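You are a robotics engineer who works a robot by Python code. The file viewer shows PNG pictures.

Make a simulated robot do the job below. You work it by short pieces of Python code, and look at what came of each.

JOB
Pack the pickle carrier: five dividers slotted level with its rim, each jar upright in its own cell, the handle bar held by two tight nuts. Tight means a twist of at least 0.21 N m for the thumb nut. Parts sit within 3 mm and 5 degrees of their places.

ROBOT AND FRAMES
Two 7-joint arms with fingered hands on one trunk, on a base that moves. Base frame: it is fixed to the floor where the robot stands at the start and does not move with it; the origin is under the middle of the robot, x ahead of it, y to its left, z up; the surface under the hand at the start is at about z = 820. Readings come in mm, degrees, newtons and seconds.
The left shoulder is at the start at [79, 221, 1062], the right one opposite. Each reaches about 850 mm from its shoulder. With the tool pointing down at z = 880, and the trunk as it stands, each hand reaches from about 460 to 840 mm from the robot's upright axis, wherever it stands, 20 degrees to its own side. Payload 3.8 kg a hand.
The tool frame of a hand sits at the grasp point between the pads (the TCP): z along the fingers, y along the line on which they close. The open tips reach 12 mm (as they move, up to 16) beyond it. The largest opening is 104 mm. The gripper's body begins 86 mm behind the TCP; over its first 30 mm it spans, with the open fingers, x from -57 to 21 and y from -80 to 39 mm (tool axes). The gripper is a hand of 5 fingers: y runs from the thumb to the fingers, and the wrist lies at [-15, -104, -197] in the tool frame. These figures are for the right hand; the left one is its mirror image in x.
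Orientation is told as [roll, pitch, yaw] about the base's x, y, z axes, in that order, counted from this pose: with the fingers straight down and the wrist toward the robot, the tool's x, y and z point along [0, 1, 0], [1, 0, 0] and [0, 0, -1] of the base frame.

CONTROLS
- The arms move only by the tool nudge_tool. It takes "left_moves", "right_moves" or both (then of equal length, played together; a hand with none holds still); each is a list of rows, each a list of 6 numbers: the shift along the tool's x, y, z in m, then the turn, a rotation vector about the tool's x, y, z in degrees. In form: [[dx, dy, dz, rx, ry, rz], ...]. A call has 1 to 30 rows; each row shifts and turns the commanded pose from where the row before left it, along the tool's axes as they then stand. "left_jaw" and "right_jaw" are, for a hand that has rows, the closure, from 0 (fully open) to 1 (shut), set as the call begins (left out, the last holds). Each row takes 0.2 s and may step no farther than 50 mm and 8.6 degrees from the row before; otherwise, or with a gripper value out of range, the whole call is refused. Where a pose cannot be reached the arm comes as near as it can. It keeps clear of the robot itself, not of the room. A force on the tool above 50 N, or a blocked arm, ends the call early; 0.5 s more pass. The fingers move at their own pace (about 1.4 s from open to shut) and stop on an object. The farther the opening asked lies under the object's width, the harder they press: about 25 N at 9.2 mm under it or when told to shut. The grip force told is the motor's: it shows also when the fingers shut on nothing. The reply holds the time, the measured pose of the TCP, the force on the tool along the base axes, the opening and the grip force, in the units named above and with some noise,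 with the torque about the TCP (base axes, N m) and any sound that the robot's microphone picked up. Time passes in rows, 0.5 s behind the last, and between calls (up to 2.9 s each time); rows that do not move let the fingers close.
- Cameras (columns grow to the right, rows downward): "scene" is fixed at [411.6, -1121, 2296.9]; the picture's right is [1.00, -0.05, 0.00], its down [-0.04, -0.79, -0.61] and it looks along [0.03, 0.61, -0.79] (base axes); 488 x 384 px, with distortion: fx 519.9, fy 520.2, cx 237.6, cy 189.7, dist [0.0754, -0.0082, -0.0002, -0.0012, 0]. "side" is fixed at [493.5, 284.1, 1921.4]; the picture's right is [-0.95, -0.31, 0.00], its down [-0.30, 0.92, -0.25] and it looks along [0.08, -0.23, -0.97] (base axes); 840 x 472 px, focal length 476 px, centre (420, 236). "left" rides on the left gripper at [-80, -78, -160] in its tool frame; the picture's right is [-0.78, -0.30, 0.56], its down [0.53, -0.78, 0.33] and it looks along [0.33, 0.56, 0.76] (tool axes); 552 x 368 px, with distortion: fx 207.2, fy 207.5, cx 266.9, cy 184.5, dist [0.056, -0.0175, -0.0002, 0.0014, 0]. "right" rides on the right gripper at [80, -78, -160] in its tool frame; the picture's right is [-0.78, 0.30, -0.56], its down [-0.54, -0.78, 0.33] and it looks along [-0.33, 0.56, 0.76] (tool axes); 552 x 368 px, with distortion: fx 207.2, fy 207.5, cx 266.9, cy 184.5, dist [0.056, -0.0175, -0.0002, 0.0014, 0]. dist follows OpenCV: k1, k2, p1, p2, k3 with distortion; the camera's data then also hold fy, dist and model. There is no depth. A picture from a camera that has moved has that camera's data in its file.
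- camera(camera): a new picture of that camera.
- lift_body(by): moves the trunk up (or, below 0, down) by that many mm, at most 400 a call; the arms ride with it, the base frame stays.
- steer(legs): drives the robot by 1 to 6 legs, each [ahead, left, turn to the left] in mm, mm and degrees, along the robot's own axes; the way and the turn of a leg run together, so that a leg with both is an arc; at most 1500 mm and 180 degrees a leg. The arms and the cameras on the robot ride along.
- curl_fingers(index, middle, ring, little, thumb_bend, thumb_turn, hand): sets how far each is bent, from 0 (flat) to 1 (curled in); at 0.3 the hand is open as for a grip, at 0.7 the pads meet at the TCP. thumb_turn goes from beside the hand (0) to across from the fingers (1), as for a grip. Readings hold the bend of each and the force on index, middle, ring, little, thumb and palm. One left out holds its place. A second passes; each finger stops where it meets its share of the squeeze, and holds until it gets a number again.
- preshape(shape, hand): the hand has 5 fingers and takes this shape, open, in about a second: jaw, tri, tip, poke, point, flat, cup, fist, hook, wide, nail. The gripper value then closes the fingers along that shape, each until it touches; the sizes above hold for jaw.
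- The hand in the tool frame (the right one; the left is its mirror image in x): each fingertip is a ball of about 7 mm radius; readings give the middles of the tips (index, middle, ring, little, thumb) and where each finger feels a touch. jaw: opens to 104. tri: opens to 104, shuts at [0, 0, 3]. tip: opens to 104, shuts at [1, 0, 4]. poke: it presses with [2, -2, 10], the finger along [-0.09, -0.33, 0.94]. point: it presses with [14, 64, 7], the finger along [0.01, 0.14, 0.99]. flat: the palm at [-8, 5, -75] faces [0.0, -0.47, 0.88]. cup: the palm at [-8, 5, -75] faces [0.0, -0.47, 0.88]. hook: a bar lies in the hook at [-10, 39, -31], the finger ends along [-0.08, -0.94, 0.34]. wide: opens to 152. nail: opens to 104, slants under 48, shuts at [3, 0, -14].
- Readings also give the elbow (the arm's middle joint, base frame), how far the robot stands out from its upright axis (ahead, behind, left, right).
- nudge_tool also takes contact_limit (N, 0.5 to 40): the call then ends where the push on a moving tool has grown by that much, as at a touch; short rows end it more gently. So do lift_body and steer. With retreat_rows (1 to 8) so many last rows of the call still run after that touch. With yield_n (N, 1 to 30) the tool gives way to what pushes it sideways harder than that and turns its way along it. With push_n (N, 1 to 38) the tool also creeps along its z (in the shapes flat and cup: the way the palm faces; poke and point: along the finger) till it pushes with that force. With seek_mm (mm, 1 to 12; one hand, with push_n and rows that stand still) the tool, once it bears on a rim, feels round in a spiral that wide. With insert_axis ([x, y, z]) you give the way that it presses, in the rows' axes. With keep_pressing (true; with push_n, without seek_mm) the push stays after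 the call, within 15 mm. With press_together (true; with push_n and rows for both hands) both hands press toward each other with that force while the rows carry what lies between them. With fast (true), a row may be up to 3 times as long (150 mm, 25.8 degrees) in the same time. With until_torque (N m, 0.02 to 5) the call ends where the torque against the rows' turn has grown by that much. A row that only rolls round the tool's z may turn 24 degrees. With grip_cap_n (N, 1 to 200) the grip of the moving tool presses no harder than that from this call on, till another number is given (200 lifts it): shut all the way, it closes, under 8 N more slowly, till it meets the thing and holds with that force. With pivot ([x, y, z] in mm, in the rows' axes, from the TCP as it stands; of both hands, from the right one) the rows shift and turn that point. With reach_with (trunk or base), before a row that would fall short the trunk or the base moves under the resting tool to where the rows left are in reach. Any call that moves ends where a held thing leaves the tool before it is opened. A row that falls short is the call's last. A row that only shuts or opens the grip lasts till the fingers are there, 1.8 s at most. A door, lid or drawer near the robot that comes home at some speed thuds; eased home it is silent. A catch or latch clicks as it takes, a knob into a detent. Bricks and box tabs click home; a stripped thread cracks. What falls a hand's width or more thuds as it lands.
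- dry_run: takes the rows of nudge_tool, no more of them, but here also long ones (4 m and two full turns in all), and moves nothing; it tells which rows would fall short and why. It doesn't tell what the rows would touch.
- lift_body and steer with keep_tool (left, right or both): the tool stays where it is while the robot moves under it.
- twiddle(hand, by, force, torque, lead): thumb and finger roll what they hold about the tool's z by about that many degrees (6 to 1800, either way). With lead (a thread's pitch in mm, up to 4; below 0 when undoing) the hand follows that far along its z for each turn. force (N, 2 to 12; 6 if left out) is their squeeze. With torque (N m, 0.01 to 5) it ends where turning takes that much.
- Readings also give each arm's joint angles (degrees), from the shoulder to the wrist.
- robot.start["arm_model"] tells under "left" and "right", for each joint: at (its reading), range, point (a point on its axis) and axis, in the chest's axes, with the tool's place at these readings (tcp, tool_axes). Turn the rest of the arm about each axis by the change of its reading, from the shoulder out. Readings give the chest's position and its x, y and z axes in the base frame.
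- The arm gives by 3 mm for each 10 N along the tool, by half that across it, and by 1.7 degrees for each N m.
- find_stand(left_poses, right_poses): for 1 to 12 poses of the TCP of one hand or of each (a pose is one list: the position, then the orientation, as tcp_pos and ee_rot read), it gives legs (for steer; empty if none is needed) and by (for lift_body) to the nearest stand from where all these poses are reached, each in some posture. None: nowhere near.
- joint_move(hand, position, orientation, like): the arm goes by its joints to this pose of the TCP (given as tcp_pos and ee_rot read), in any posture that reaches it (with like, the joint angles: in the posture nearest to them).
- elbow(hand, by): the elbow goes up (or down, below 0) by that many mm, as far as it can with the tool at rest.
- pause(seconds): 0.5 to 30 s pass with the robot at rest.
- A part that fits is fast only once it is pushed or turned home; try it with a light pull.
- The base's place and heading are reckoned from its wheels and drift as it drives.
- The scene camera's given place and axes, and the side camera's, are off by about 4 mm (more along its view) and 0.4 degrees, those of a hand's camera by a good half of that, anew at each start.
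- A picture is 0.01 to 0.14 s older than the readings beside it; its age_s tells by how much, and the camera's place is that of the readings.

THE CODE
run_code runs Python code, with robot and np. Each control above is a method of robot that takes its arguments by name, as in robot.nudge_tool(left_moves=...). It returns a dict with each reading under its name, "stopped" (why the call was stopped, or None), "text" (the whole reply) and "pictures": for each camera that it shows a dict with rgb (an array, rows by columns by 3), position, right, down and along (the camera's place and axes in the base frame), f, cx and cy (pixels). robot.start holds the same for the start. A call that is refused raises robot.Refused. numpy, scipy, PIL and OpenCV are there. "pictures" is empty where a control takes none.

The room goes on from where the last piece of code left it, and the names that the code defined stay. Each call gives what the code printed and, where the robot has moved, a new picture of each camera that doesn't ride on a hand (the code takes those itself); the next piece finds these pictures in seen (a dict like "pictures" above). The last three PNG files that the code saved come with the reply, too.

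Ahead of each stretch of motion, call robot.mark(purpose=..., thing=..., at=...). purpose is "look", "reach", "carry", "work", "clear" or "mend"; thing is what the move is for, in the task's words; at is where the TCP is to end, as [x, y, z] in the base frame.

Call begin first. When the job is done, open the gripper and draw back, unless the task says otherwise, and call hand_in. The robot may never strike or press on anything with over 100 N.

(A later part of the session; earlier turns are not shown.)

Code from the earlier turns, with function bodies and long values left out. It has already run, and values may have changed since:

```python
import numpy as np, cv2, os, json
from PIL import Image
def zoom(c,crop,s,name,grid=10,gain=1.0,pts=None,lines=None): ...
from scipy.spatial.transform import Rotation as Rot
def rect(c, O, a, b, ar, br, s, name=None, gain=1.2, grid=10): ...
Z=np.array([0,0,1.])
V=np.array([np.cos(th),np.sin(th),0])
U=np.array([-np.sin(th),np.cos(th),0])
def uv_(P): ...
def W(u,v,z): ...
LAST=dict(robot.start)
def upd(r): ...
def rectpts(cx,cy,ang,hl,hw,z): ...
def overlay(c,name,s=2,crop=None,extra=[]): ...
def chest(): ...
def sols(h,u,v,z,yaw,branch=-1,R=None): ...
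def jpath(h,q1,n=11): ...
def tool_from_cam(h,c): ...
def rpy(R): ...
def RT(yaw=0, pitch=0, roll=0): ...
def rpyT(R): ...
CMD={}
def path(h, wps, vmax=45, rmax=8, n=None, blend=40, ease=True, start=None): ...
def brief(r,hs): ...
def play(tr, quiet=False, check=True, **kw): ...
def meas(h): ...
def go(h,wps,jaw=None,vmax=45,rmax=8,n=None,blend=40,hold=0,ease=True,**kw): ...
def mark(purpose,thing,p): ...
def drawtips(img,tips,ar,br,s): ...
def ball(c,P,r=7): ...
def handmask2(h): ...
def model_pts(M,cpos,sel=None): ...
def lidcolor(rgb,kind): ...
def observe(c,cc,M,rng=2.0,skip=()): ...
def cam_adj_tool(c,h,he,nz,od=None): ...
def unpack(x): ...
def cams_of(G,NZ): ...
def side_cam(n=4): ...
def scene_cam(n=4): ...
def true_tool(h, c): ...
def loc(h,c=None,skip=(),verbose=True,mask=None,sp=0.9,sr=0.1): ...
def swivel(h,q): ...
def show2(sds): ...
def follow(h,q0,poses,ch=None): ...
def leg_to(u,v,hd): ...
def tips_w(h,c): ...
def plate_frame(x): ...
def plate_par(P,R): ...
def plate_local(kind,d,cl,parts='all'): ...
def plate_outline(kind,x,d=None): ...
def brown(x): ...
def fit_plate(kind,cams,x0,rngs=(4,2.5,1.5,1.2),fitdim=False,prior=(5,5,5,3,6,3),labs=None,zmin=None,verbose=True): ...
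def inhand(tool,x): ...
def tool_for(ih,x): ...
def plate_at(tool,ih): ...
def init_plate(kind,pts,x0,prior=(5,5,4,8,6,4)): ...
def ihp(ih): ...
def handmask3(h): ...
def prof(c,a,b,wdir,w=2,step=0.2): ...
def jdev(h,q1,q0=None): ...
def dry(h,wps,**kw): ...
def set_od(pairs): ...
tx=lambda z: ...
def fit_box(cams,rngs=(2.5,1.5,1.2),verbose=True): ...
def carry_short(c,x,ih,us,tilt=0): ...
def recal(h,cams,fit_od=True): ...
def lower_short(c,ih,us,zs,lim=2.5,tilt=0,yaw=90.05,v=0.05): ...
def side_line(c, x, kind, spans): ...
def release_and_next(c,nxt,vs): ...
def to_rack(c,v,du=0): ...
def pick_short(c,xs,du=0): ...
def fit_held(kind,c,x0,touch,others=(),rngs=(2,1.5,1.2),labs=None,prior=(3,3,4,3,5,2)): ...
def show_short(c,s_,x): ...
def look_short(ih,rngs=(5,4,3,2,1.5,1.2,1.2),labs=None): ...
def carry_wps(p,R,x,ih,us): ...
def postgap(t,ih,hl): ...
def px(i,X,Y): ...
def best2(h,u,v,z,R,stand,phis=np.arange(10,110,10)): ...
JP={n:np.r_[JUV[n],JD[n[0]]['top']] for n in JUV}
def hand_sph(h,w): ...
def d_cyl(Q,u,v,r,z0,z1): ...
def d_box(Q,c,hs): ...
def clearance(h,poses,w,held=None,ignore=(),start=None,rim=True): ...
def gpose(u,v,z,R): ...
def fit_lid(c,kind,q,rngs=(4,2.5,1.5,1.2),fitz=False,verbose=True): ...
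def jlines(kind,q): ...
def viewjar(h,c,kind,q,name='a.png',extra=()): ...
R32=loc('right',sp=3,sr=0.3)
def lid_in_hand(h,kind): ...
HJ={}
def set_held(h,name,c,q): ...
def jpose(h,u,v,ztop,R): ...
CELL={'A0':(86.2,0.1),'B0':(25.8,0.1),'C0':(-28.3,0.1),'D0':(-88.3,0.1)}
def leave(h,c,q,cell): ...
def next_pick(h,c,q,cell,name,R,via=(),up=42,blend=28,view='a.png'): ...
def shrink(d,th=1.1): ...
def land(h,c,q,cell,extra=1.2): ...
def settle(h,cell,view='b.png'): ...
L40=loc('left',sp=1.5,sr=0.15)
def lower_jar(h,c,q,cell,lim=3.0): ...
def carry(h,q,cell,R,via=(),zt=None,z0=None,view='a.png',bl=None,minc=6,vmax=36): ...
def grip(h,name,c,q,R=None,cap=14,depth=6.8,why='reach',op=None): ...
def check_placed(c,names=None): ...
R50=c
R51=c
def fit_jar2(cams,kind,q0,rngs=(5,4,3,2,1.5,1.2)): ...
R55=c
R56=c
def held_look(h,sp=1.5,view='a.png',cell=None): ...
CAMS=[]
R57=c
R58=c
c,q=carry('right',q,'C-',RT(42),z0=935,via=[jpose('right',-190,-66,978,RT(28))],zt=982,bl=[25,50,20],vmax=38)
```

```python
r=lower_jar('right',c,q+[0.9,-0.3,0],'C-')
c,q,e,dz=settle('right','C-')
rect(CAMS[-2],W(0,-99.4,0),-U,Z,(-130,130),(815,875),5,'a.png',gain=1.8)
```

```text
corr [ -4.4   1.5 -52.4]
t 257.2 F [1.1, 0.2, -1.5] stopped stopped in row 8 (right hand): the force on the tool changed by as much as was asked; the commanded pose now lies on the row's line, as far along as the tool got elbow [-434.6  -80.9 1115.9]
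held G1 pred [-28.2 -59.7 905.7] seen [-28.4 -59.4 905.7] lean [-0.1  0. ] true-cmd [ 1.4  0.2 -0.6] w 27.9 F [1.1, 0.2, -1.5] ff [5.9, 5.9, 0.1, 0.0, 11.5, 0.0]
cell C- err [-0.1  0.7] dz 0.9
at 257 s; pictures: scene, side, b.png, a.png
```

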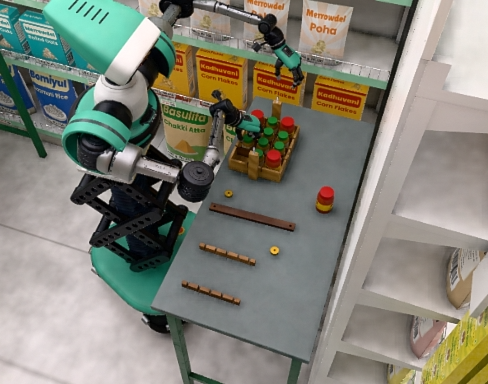

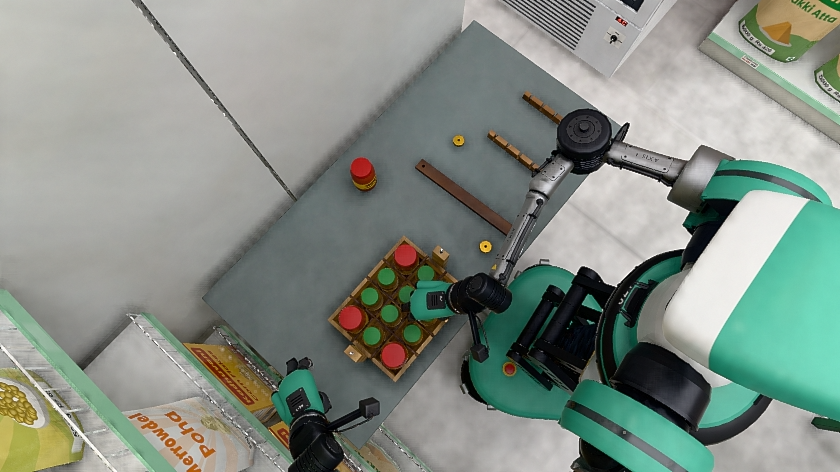

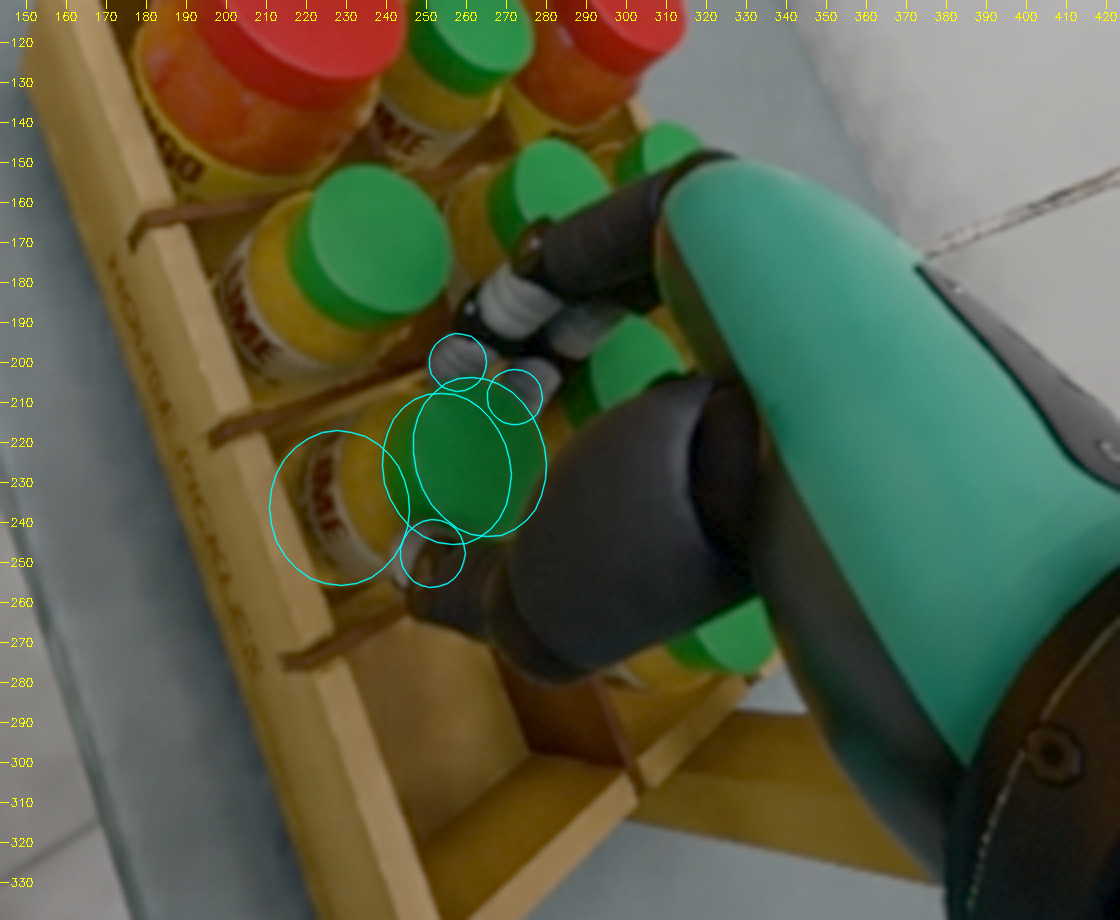

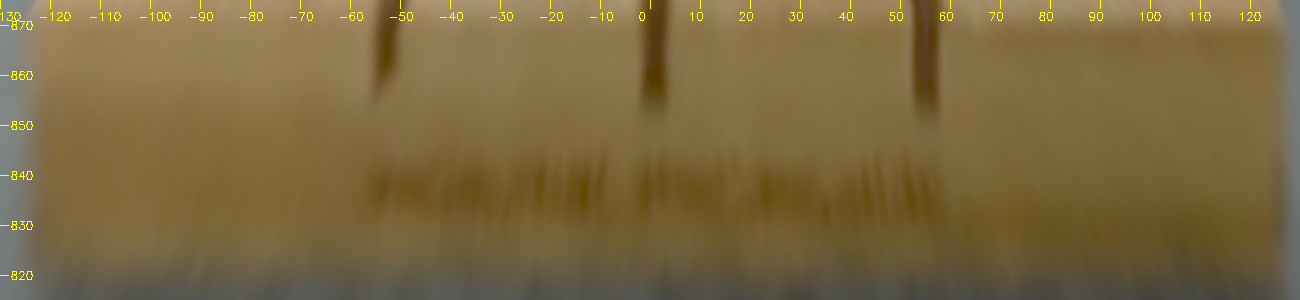

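```python
q[2]=904.8; RR1=RT(22,0,-13)
save_=CMD['right']; CMD['right']=list(c['tool'])
print(dry('right',[(W(-28,-60,960),RT(42)),(W(-55,90,975),RT(32,0,-6)),gpose(*JP['R1'][:2],956,RR1),gpose(*JP['R1'][:2],897,RR1)]))
print(best2('right',*JP['R1'][:2],902,RR1,(-265,-420,6.5,128)))
for y in (0,8,15):
    R_=RT(y,0,-13); print(y,clearance('right',[gpose(*CELL['D-'],909,R_)],33.5,start=gpose(*CELL['D-'],960,R_),rim=False),best2('right',*CELL['D-'],912,R_,(-265,-420,6.5,128)),best2('right',*CELL['D-'],992,R_,(-265,-420,6.5,128)))
```

```text
(12, 'every row is in reach')
(601, 22, [10, 20, 30, 40, 50, 60, 70, 80, 90, 100])
0 [('hand-G4', 2.6), ('hand-postR', 14.8), ('hand-G3', 29.4), ('hand-R2', 44.6)] (469, 12, [80, 90, 100]) (461, 8, [100])
8 [('hand-G4', 2.5), ('hand-postR', 14.2), ('hand-G3', 25.4), ('hand-R2', 44.4)] (455, 14, [10, 70, 80, 90, 100]) (446, 12, [90, 100])
15 [('hand-G4', 2.1), ('hand-postR', 15.0), ('hand-G3', 22.8), ('hand-R2', 45.4)] (443, 17, [10, 20, 60, 70, 80, 90, 100]) (433, 16, [80, 90, 100])
at 257 s; pictures: scene, side
```

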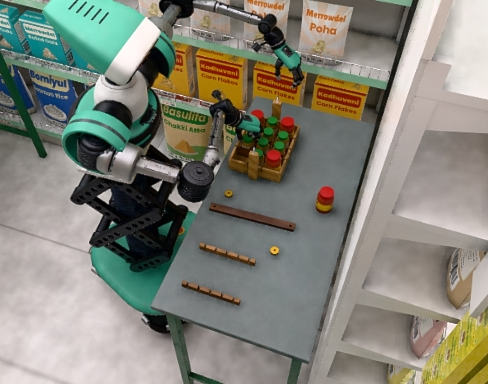

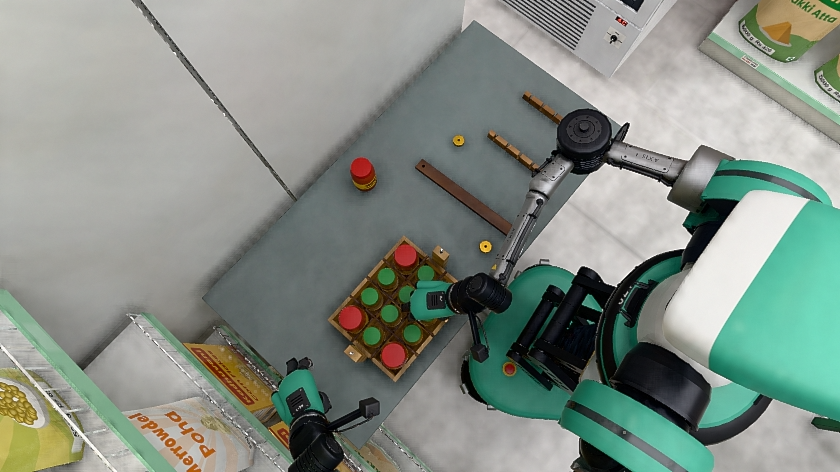

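```python
for y in (20,28,35):
    R_=RT(y,0,-11); print(y,clearance('right',[gpose(*CELL['D-'],909,R_)],33.5,start=gpose(*CELL['D-'],960,R_),rim=False),best2('right',*CELL['D-'],912,R_,(-265,-420,6.5,128)),best2('right',*CELL['D-'],992,R_,(-265,-420,6.5,128)))
RR1=RT(22,0,-11)
c,q=next_pick('right',c,q,'C-','R1',RR1,via=[(W(-55,90,978),RT(32,0,-6))],up=58,blend=35); R59=c
```

```text
20 [('hand-G4', 2.1), ('hand-postR', 14.1), ('hand-G3', 22.2), ('hand-R2', 46.3)] (430, 20, [10, 20, 30, 40, 50, 60, 70, 80, 90, 100]) (420, 20, [70, 80, 90, 100])
28 [('hand-G4', 3.5), ('hand-postR', 17.8), ('hand-G3', 21.3), ('hand-R2', 49.3)] (418, 25, [10, 20, 30, 40, 50, 60, 70, 80, 90, 100]) (409, 25, [10, 60, 70, 80, 90, 100])
35 [('hand-G4', 5.7), ('hand-postR', 19.9), ('hand-G3', 21.6), ('hand-R2', 52.8)] (410, 27, [10, 20, 30, 40, 50, 60, 70, 80, 90, 100]) (400, 27, [10, 20, 30, 40, 50, 60, 70, 80, 90, 100])
12 [('hand-G1', 9.6), ('hand-R1', 10.3), ('hand-G3', 12.9), ('hand-G6', 13.1)] first [-26.7 -58.4 921.4]
open 44.5 [0.0, 0.0, 0.0, 0.0, 0.1, 0.0] [-0.6, -0.3, 0.1]
t 261.5 None elbow [-411.1  -79.6 1155.3] q [ 86.  -1. -84.  39.  52. -58.  30.]
right n 1 nz [0. 0. 0. 0. 0. 0.] true tcp [-179.7  274.4  928.2] [-11.39   0.15  21.82] cmd [-177.9  273.5  927.3] [-11.   0.  22.] true-cmd [-1.8  0.9  0.9]
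lid [-180.4  272.3  906.1] off [-1.9 -1.4  0. ] n 34
at 262 s; pictures: scene, side, a.png
```

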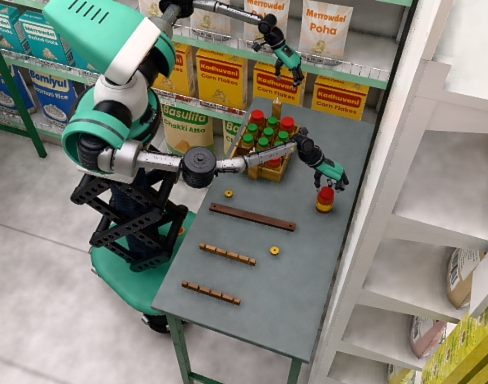

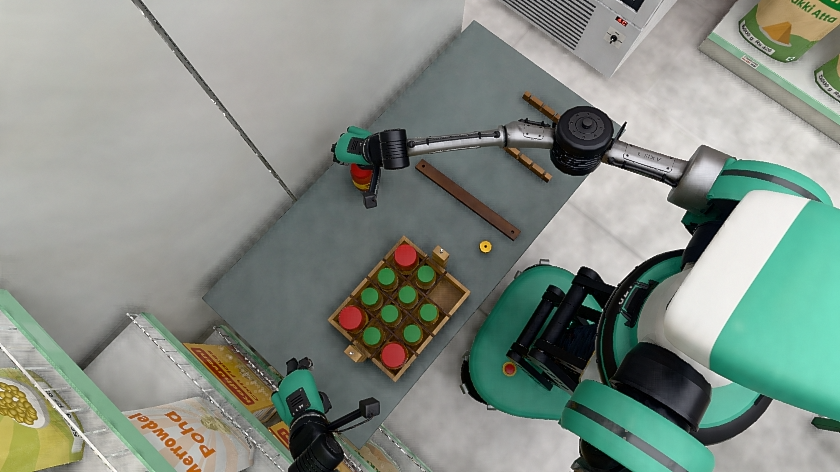

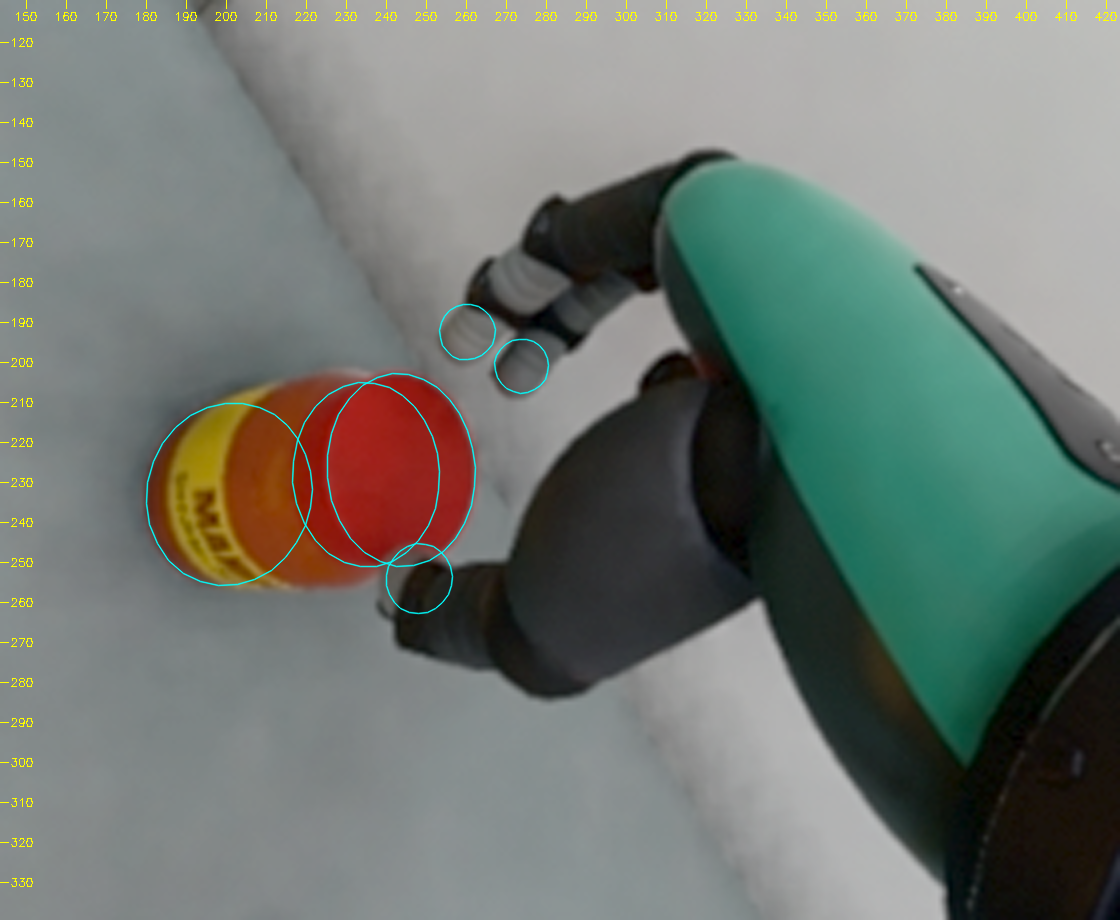

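```python
c,q=grip('right','R1',c,q+[0.3,0.8,0],cap=15,depth=8.0); R60=c; viewjar('right',c,'R',q)
```

```text
grip R1 w 39.2 g 15.4 ff [7.4, 6.3, 0.1, 0.0, 14.3, 0.0] F [-0.7, -0.2, 0.1] [-0.19, 0.1, 0.14] touch [[8.3, 22.3, 5.5], [-7.5, 20.9, 4.7], None, None, [1.0, -24.5, 2.8]] None
lid [-179.   273.7  906.1] off [1.1 0.6 0. ] n 22
lid top in tool [-1.1 -0.5 -5. ] tip r [28.4 27.8 29.3] tip z [-10.5  -6.8  -7.6]
at 265 s; pictures: scene, side, a.png
```

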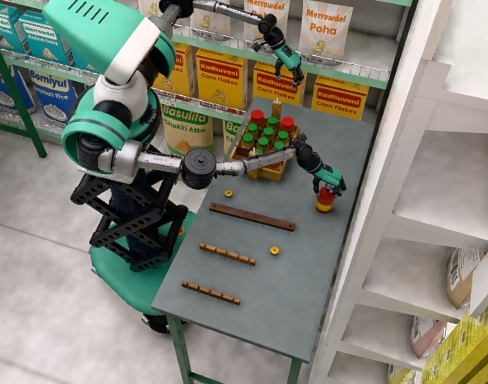

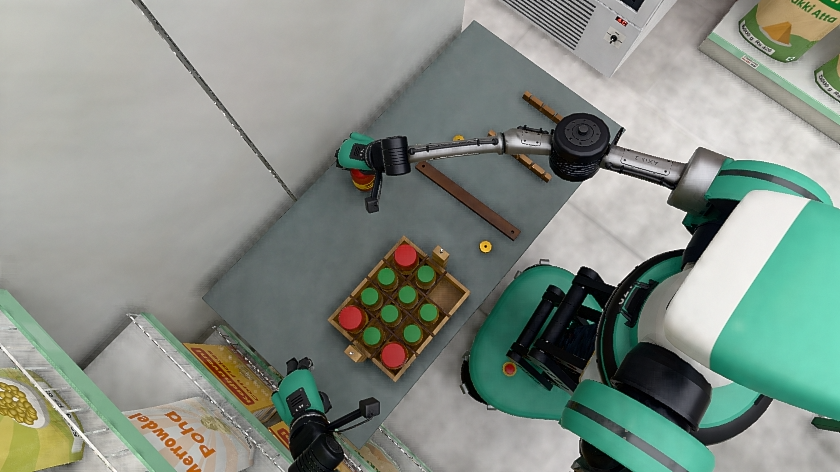

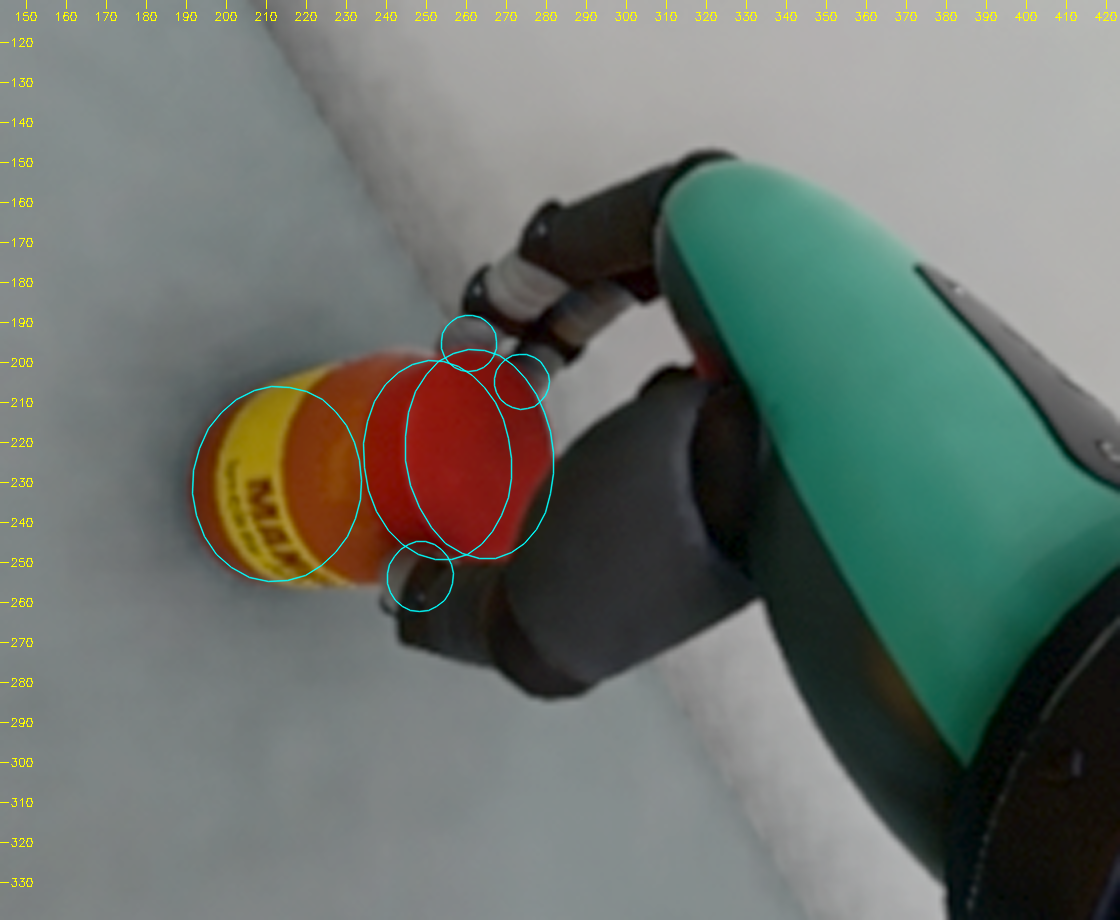

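```python
c,q=carry('right',q,'D-',RT(33,0,-11),z0=940,via=[jpose('right',-204,60,965,RT(27,0,-11)),jpose('right',-192,-70,992,RT(31,0,-11))],zt=993,bl=[24,50,45,20],vmax=38)
```

```text
15 [('jar-rim', 9.0), ('jar-G1', 9.9), ('jar-G4', 10.0), ('hand-postR', 17.9)]
placed [('hand-G4', 3.9), ('hand-G1', 16.2), ('hand-postR', 19.1), ('hand-G3', 20.2)]
t 268.3 None elbow [-447.7  -69.5 1158.7] q [ 87.   6. -91. 110.  44. -92.  72.] ff [7.3, 6.4, 0.0, 0.0, 13.5, 0.0]
held R1 pred [-89.3 -59.6 967.4] seen [-88.2 -60.6 967.4] lean [-0.3  0.4] true-cmd [-1.   0.5  0.9] w 38.4 F [1.0, -1.1, -1.8] ff [7.3, 6.4, 0.0, 0.0, 13.5, 0.0]
at 268 s; pictures: scene, side, a.png
```

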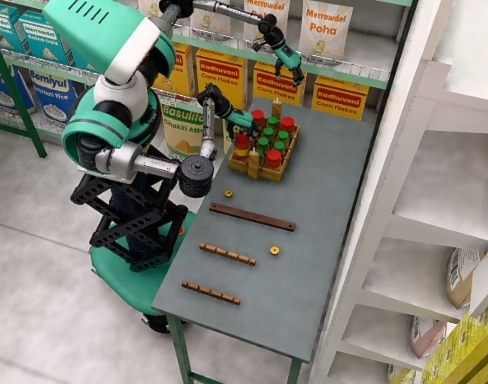

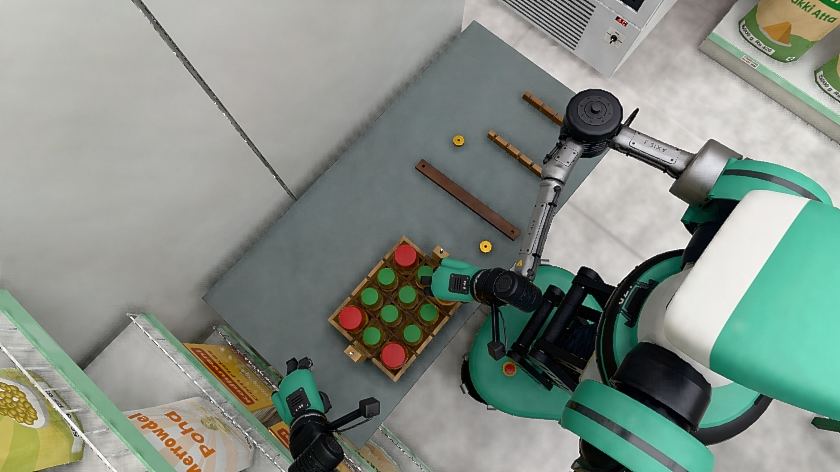

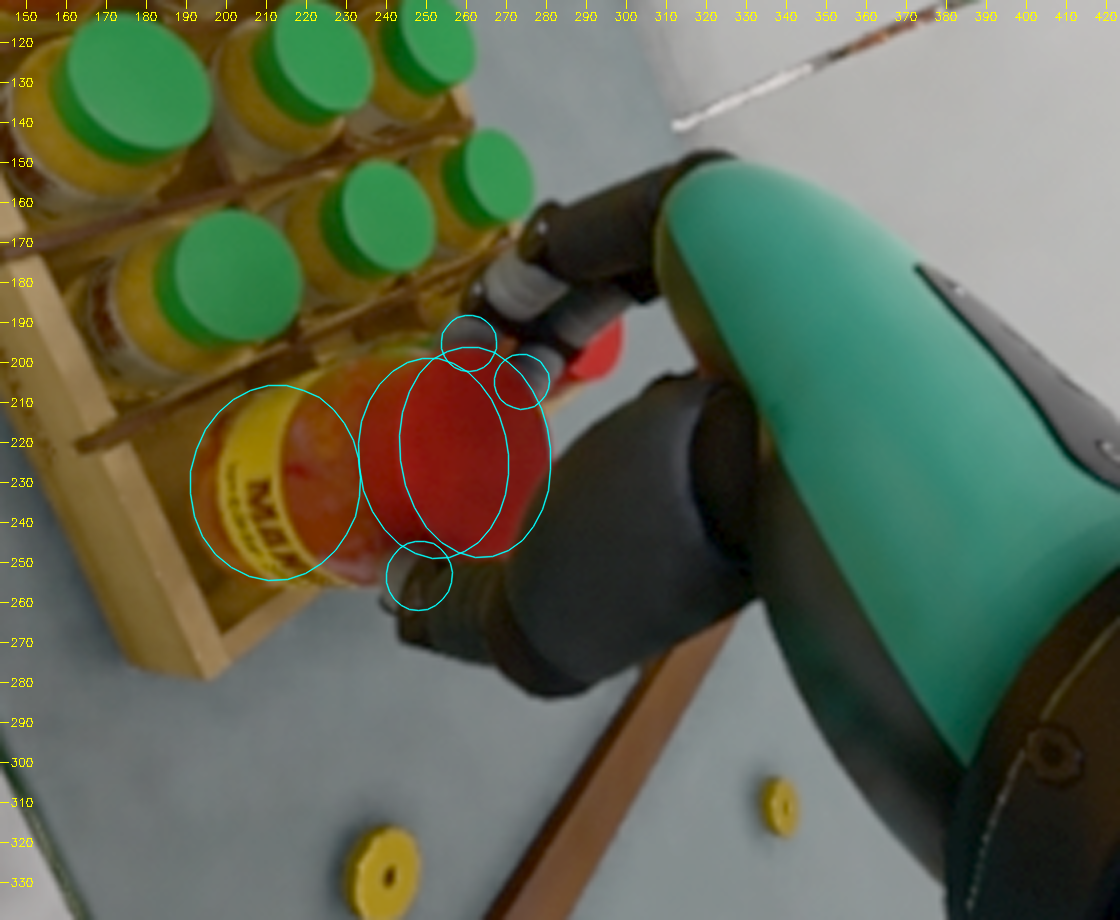

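```python
HJ['right']['top']=c['tool'][1].T@(W(*q)-c['tool'][0])
r=lower_jar('right',c,q,'D-',lim=4.0)
c,q,e,dz=settle('right','D-'); cD,qD=c,q
```

```text
corr [ -0.1   0.5 -51.2]
t 272.0 F [0.2, -1.3, -0.4] stopped stopped in row 9 (right hand): the force on the tool changed by as much as was asked; the commanded pose now lies on the row's line, as far along as the tool got elbow [-447.6  -75.6 1130.7]
held R1 pred [-89.2 -61.7 916.2] seen [-89.5 -61.6 916.2] lean [-0.4  0.4] true-cmd [ 1.9 -0.9 -0.1] w 38.1 F [0.2, -1.3, -0.4] ff [8.4, 8.3, 0.0, 0.0, 14.9, 0.1]
cell D- err [-1.2 -1.5] dz -0.0
at 272 s; pictures: scene, side, b.png
```

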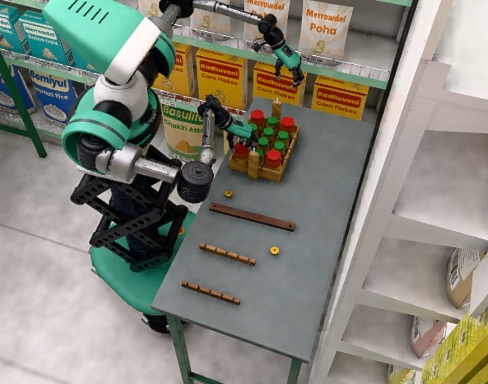

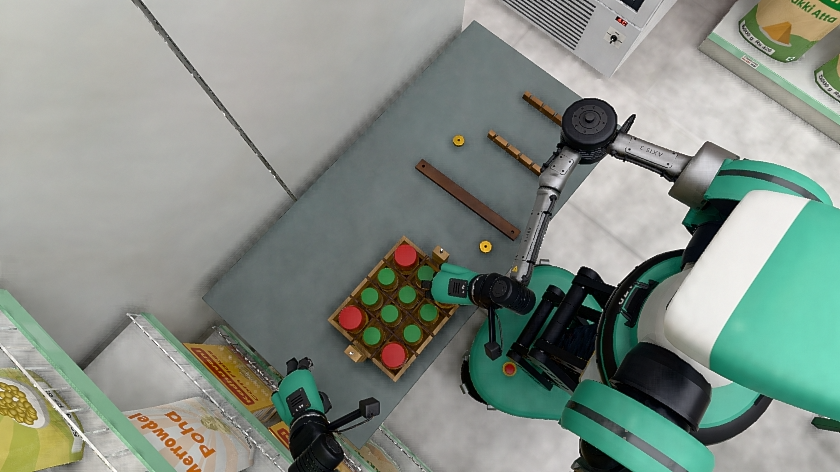

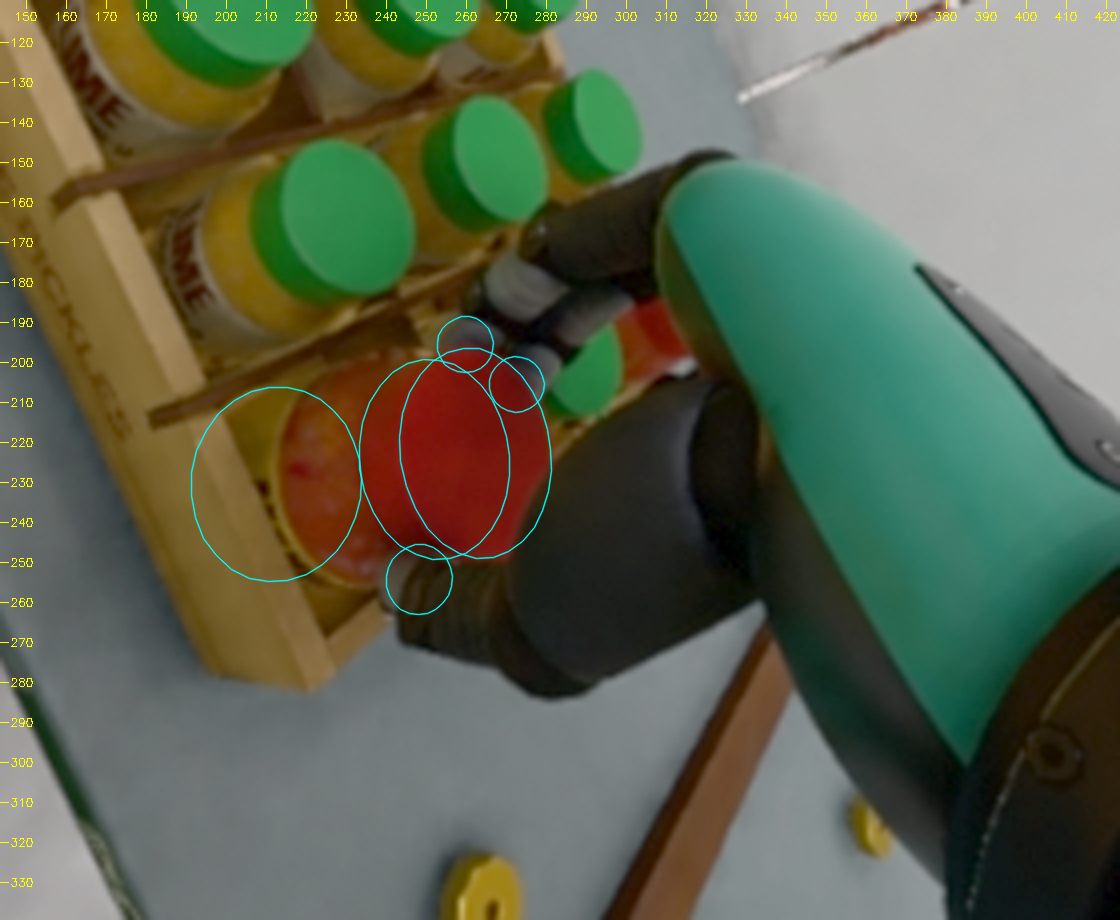

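```python
ims=[]
for c_ in [R55,R56,L40,R32]:
    ims.append(rect(c_,W(0,0,827),U*-1,V,(270,330),(160,215),8,None,gain=1.5))
ims2=[]
for c_ in [R50,R51,R32,cD]:
    ims2.append(rect(c_,W(0,0,827),U*-1,V,(280,340),(-110,-55),8,None,gain=1.5))
Image.fromarray(np.vstack([np.hstack(ims[:2]),np.hstack(ims[2:])])).save('a.png')
Image.fromarray(np.vstack([np.hstack(ims2[:2]),np.hstack(ims2[2:])])).save('b.png')
ims=[rect(c_,W(0,0,827.5),U*-1,V,(383,433),(141,191),9,None,gain=1.2) for c_ in(R57,R58,L40)]+[rect(c_,W(0,0,827.5),U*-1,V,(215,265),(-82,-32),9,None,gain=1.2) for c_ in(R50,R51,cD)]
Image.fromarray(np.vstack([np.hstack(ims[:3]),np.hstack(ims[3:])])).save('c.png')
for c_ in [R55,R56,L40,R32,R50,R51,cD,R57,R58]: print(uv_(c_['position']))
```

```text
[-234.1  188.5 1078.5]
[-231.2  187.4 1051.5]
[-209.5   33.4 1132.2]
[-318.2  -25.9 1091.9]
[-150.4  -69.8 1077.2]
[-150.7  -71.1 1052.2]
[ -43.  -184.8 1054. ]
[-337.1  151.4 1075.5]
[-333.5  151.  1049.5]
at 272 s; pictures: a.png, b.png, c.png
```

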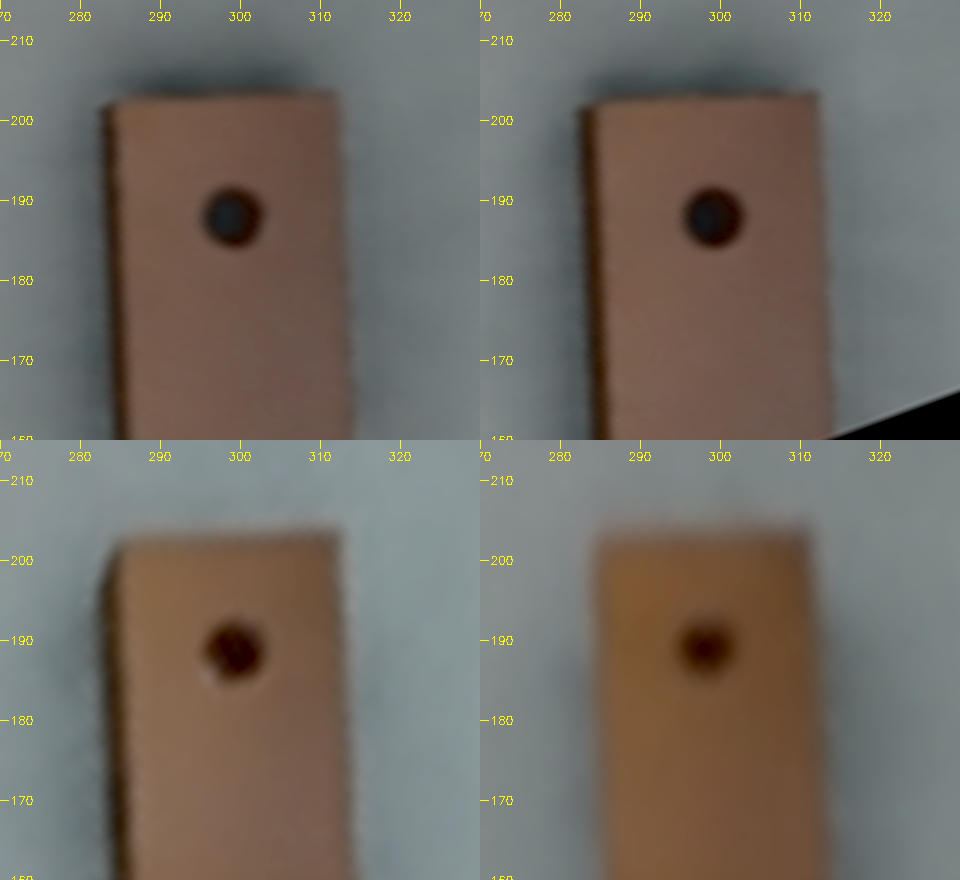

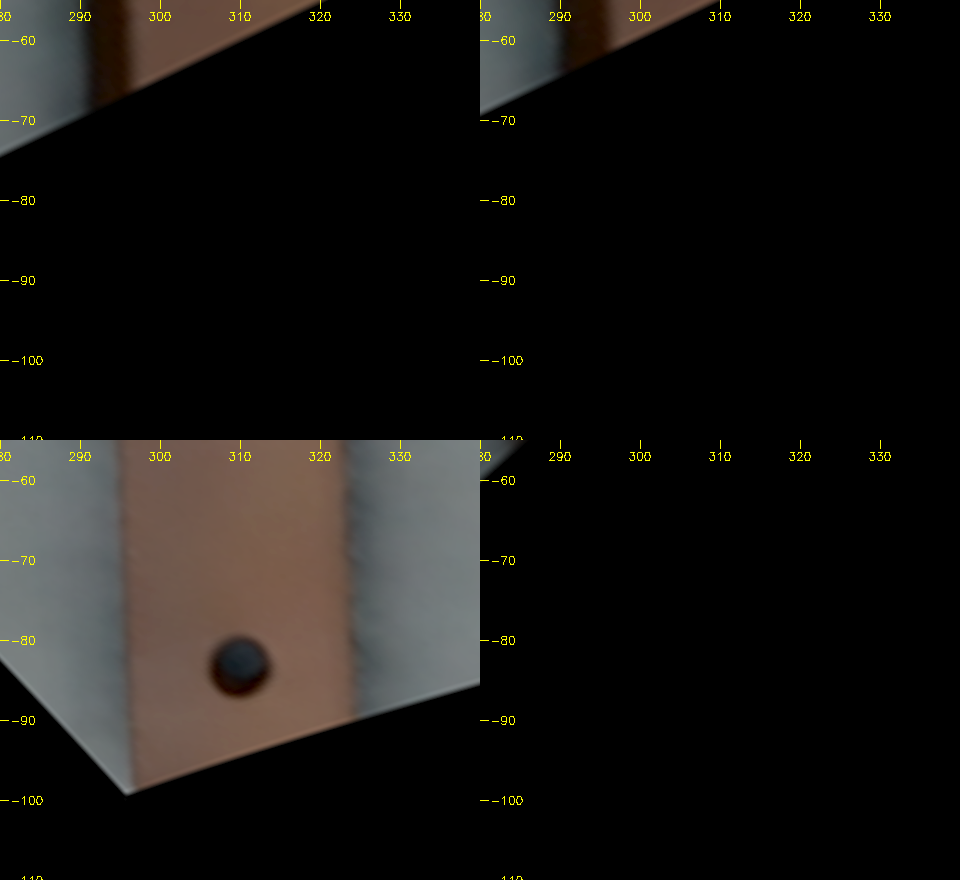

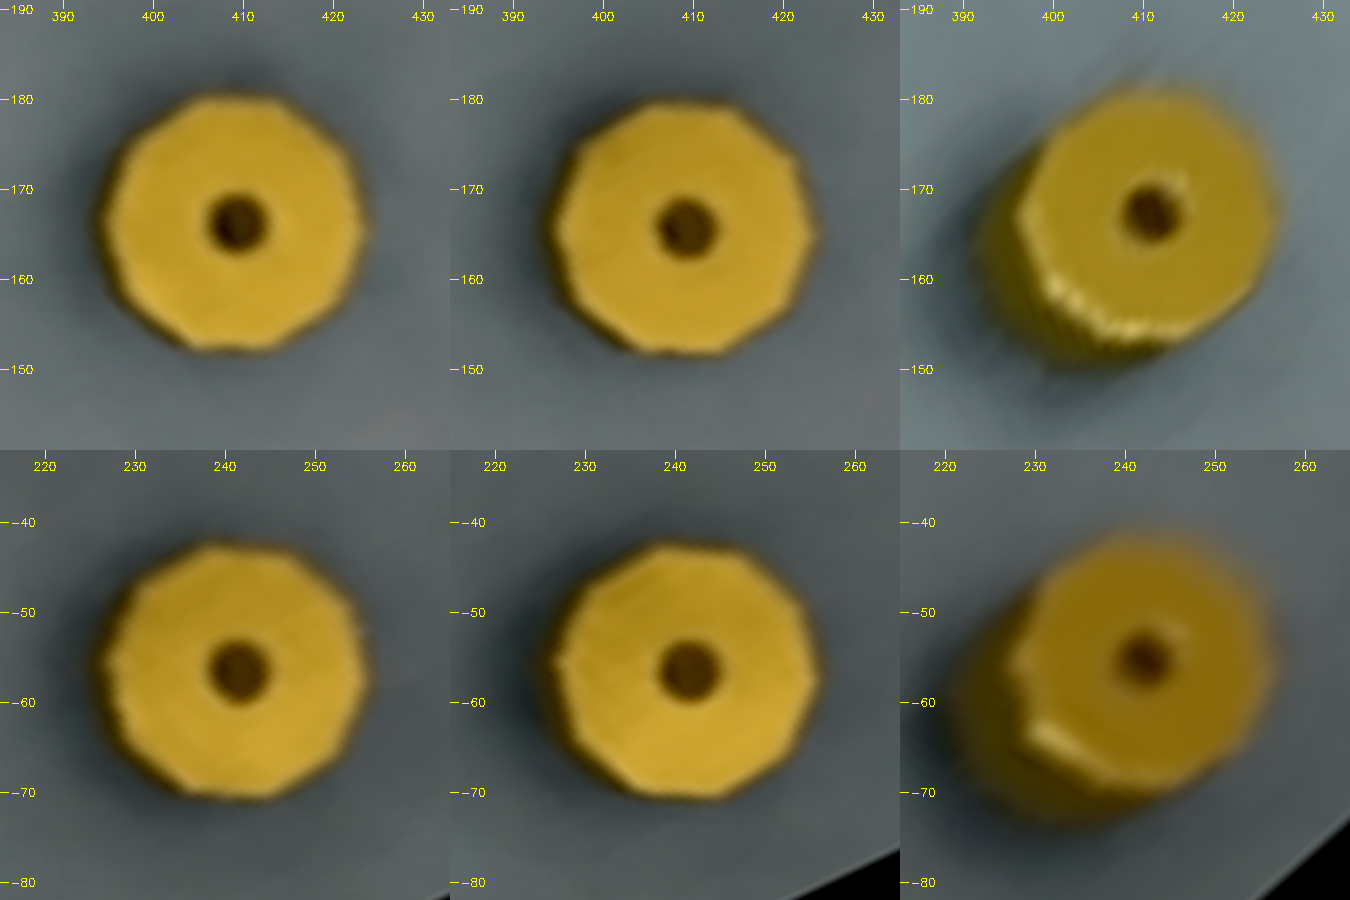

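```python
BAR=dict(h1=np.array([-298.8,188.0]),h2=np.array([-310.0,-83.2]),w=28.,t=8.,L=301.)
NUT={'A':np.array([-409.0,165.8]),'B':np.array([-241.0,-56.8])}
bc=(BAR['h1']+BAR['h2'])/2; d_=BAR['h1']-BAR['h2']; byaw=90+np.degrees(np.arctan2(d_[0],d_[1])); print(bc,byaw,np.linalg.norm(d_))
CMD['right']=list(cD['tool']); p,R=CMD['right']
wp=[(p+[0,0,62],R),(W(-200,-62,975),RT(50,0,-6)),(W(*bc,930),RT(byaw-4)),(W(*bc,895),RT(byaw)),(W(*bc,828),RT(byaw)),(W(*bc,900),RT(byaw)),(W(-200,20,1010),RT(55)),(W(-1,0,1005),RT(0)),(W(-1,0,955),RT(0))]
t=path('right',wp,vmax=100,rmax=20); print(len(t))
for q_,e_,el in follow('right',LAST['right_joint angles'],t): print(np.round(q_),np.round(e_,1),el)
print(dry('right',wp,vmax=100,rmax=20))
sd=(-265,-420,6.5,128)
for nm,h,u,v,z,y in [('bar pick','right',*bc,828,byaw),('bar place','right',-1,0,958,0),('bar place','right',-1,0,995,0),('nutA','right',*NUT['A'],828,0),('studR','right',-136.6,0,965,0),('studR','right',-136.6,0,965,36),('studR','right',-136.6,0,990,72),('nutB','left',*NUT['B'],828,-38),('nutB','left',*NUT['B'],828,-74),('studL','left',134.5,0,965,0),('studL','left',134.5,0,965,-36),('studL','left',134.5,0,965,36)]:
    print(nm,h,y,best2(h,u,v,z,RT(y),sd))
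```

```text
[-304.4   52.4] 92.36485356035496 271.4311699123739
12
[ 86.   7. -91. 111.  43. -92.  73.] 0.0 [-451.5  -71.5 1151.1]
[ 86.  32. -88. 130.  48. -77.  57.] 0.1 [-580.9  -87.3 1159.4]
[ 86.  50. -88. 125.  67. -55.  19.] 0.0 [-658.7 -130.  1164.8]
[ 83.  52. -87. 107.  98. -53. -30.] 0.0 [-669.5 -139.9 1158.9]
[ 76.  48. -89.  96. 104. -51. -50.] 0.0 [-653.6 -134.9 1126.7]
[ 82.  50. -88. 103. 100. -52. -34.] 0.1 [-659.5 -132.8 1152.9]
[ 91.  46. -90. 113.  81. -51.   8.] 0.0 [-642.5 -116.4 1183.4]
[ 97.  34. -90. 115.  66. -62.  45.] 0.0 [-589.1  -87.8 1204.9]
[ 98.  16. -91. 106.  57. -75.  72.] 0.1 [-500.8  -67.4 1210.9]
[ 98.  -3. -92.  89.  56. -87.  89.] 0.0 [-401.   -77.3 1211.6]
[ 96. -15. -94.  75.  55. -91.  97.] 0.1 [-347.5  -97.6 1199.3]
[ 93. -15. -96.  74.  53. -89.  98.] 0.0 [-343.6  -99.9 1186.3]
(12, 'every row is in reach')
bar pick right 92.36485356035496 (463, 49, [10, 20, 30, 40, 50, 60, 70, 80, 90, 100])
bar place right 0 (527, 7, [50, 60, 70, 80, 90, 100])
bar place right 0 (525, 7, [60, 70, 80, 90, 100])
nutA right 0 (451, 45, [10, 20, 30, 40, 50, 60, 70, 80, 90, 100])
studR right 0 (412, 25, [10, 60, 70, 80, 90, 100])
studR right 36 (387, 29, [10, 20, 30, 40, 50, 60, 70, 80, 90, 100])
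studR right 72 (410, 35, [10, 20, 30, 40, 50, 60, 70, 80, 90, 100])
nutB left -38 (345, 20, [10, 20, 30, 40, 50, 60, 70, 80, 90, 100])
nutB left -74 (385, 29, [10, 20, 30, 40, 50, 60, 70, 80, 90, 100])
studL left 0 (354, 22, [10, 20, 30, 40, 50, 60, 70, 80, 90, 90, 100])
studL left -36 (411, 35, [10, 20, 30, 40, 50, 60, 70, 80, 90, 100])
studL left 36 (335, 17, [10, 20, 30, 40, 50, 60, 70, 80, 90, 100])
at 272 s; pictures: scene, side
```

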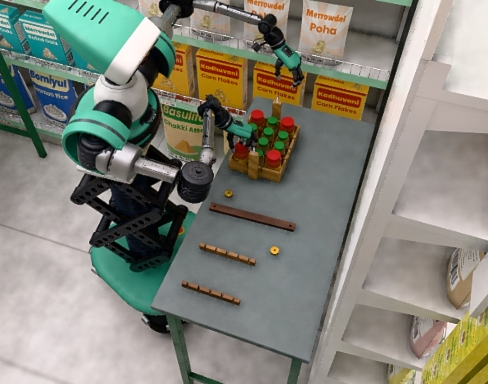

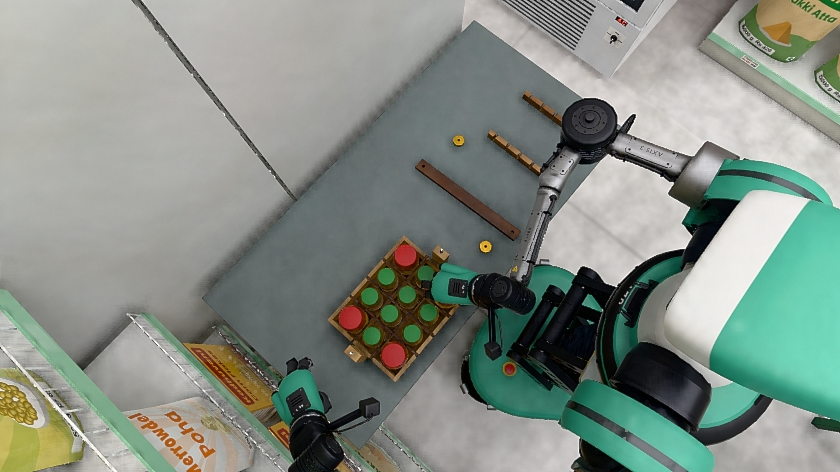

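```python
n=leave('right',cD,qD,'D-'); p,R0=CMD['right']; RB=RT(byaw)
t=path('right',[(p+[0,0,62],R0),(W(-205,-62,975),RT(55,0,-6)),(W(*bc,935),RT(byaw-6)),(W(*bc,885),RB)],vmax=45,blend=[35,50,30]); cl=clearance('right',t[1:],33.5,start=t[0]); print(len(t),cl); assert cl[0][1]>6
mark('clear','jar',p); r=play({'right':[(p,R0)]},quiet=True,right_jaw=0.485); print(r['right_grip_width'],r['right_finger forces']); assert r['right_grip_width']>50
mark('reach','handle bar',W(*bc,828)); r=play({'right':t})
r=upd(robot.preshape(shape='nail',hand='right')); print(r['right_fingertips'],r['right_grip_width'],r['right_bend'])
R61=loc('right',sp=1.5,sr=0.15)
def bar_frame(x):
    # x: u,v,z(top),yaw of the long axis from +U toward +V, pitch (+U end up), roll
    a,b,g=np.radians(x[3:6]); ex=np.cos(a)*U+np.sin(a)*V; ey=np.cross(Z,ex); R=np.c_[ex,ey,Z]@Rot.from_euler('y',-b).as_matrix()@Rot.from_euler('x',g).as_matrix()
    return W(*x[:3]),R
def bar_lines(x):
    P,R=bar_frame(x); l,w=BAR['L']/2,BAR['w']/2; a=np.linspace(0,2*np.pi,20)
    Ls=[np.array([[-l,-w,z],[l,-w,z],[l,w,z],[-l,w,z],[-l,-w,z]]) for z in(0,)]+[np.c_[s*135.7+3.8*np.cos(a),3.8*np.sin(a),0*a] for s in(-1,1)]
    return [L@R.T+P for L in Ls]
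xb=np.r_[bc,828,-byaw,0,0]
zoom(R61,(0,0,552,368),2.4,'a.png',gain=1.5,lines=bar_lines(xb))
```

```text
11 [('hand-R1', 8.7), ('hand-postR', 16.0), ('hand-G4', 20.3), ('hand-G1', 25.9)]
53.7 [0.0, 0.0, 0.0, 0.0, 0.0, 0.1]
right t 276.1 tcp [-303.4   51.6  884.5] cmd [-304.4   52.4  885. ] rot [-0.3  0.  92. ] F [0.3, 1.1, -0.2] M [-0.04, -0.01, 0.0] w 53.5 g 0.0 ff [0.0, 0.0, 0.1, 0.0, 0.0, 0.0] 
   q [74.1, 49.3, -83.0, 98.1, 101.3, -54.9, -46.6] elbow [-657.8 -139.7 1128. ] stopped None
   extra {"right joints allow a turn about the tool's z of": [190.0, -140.0]}
[[1.8, 56.7, 3.1], [-9.5, -3.6, -42.9], [-24.5, -6.9, -55.4], [-36.0, -7.2, -60.9], [-0.1, -59.7, 2.0]] 96.5 [0.32, 0.91, 0.95, 0.96, 0.33, 0.97]
right n 61 nz [-0.15 -0.11  1.08  0.01 -0.    0.01] true tcp [-303.1   50.6  883.9] [-0.23  0.05 91.93] cmd [-304.4   52.4  885. ] [ 0.    0.   92.36] true-cmd [ 1.3 -1.8 -1.1]
at 277 s; pictures: scene, side, a.png
```

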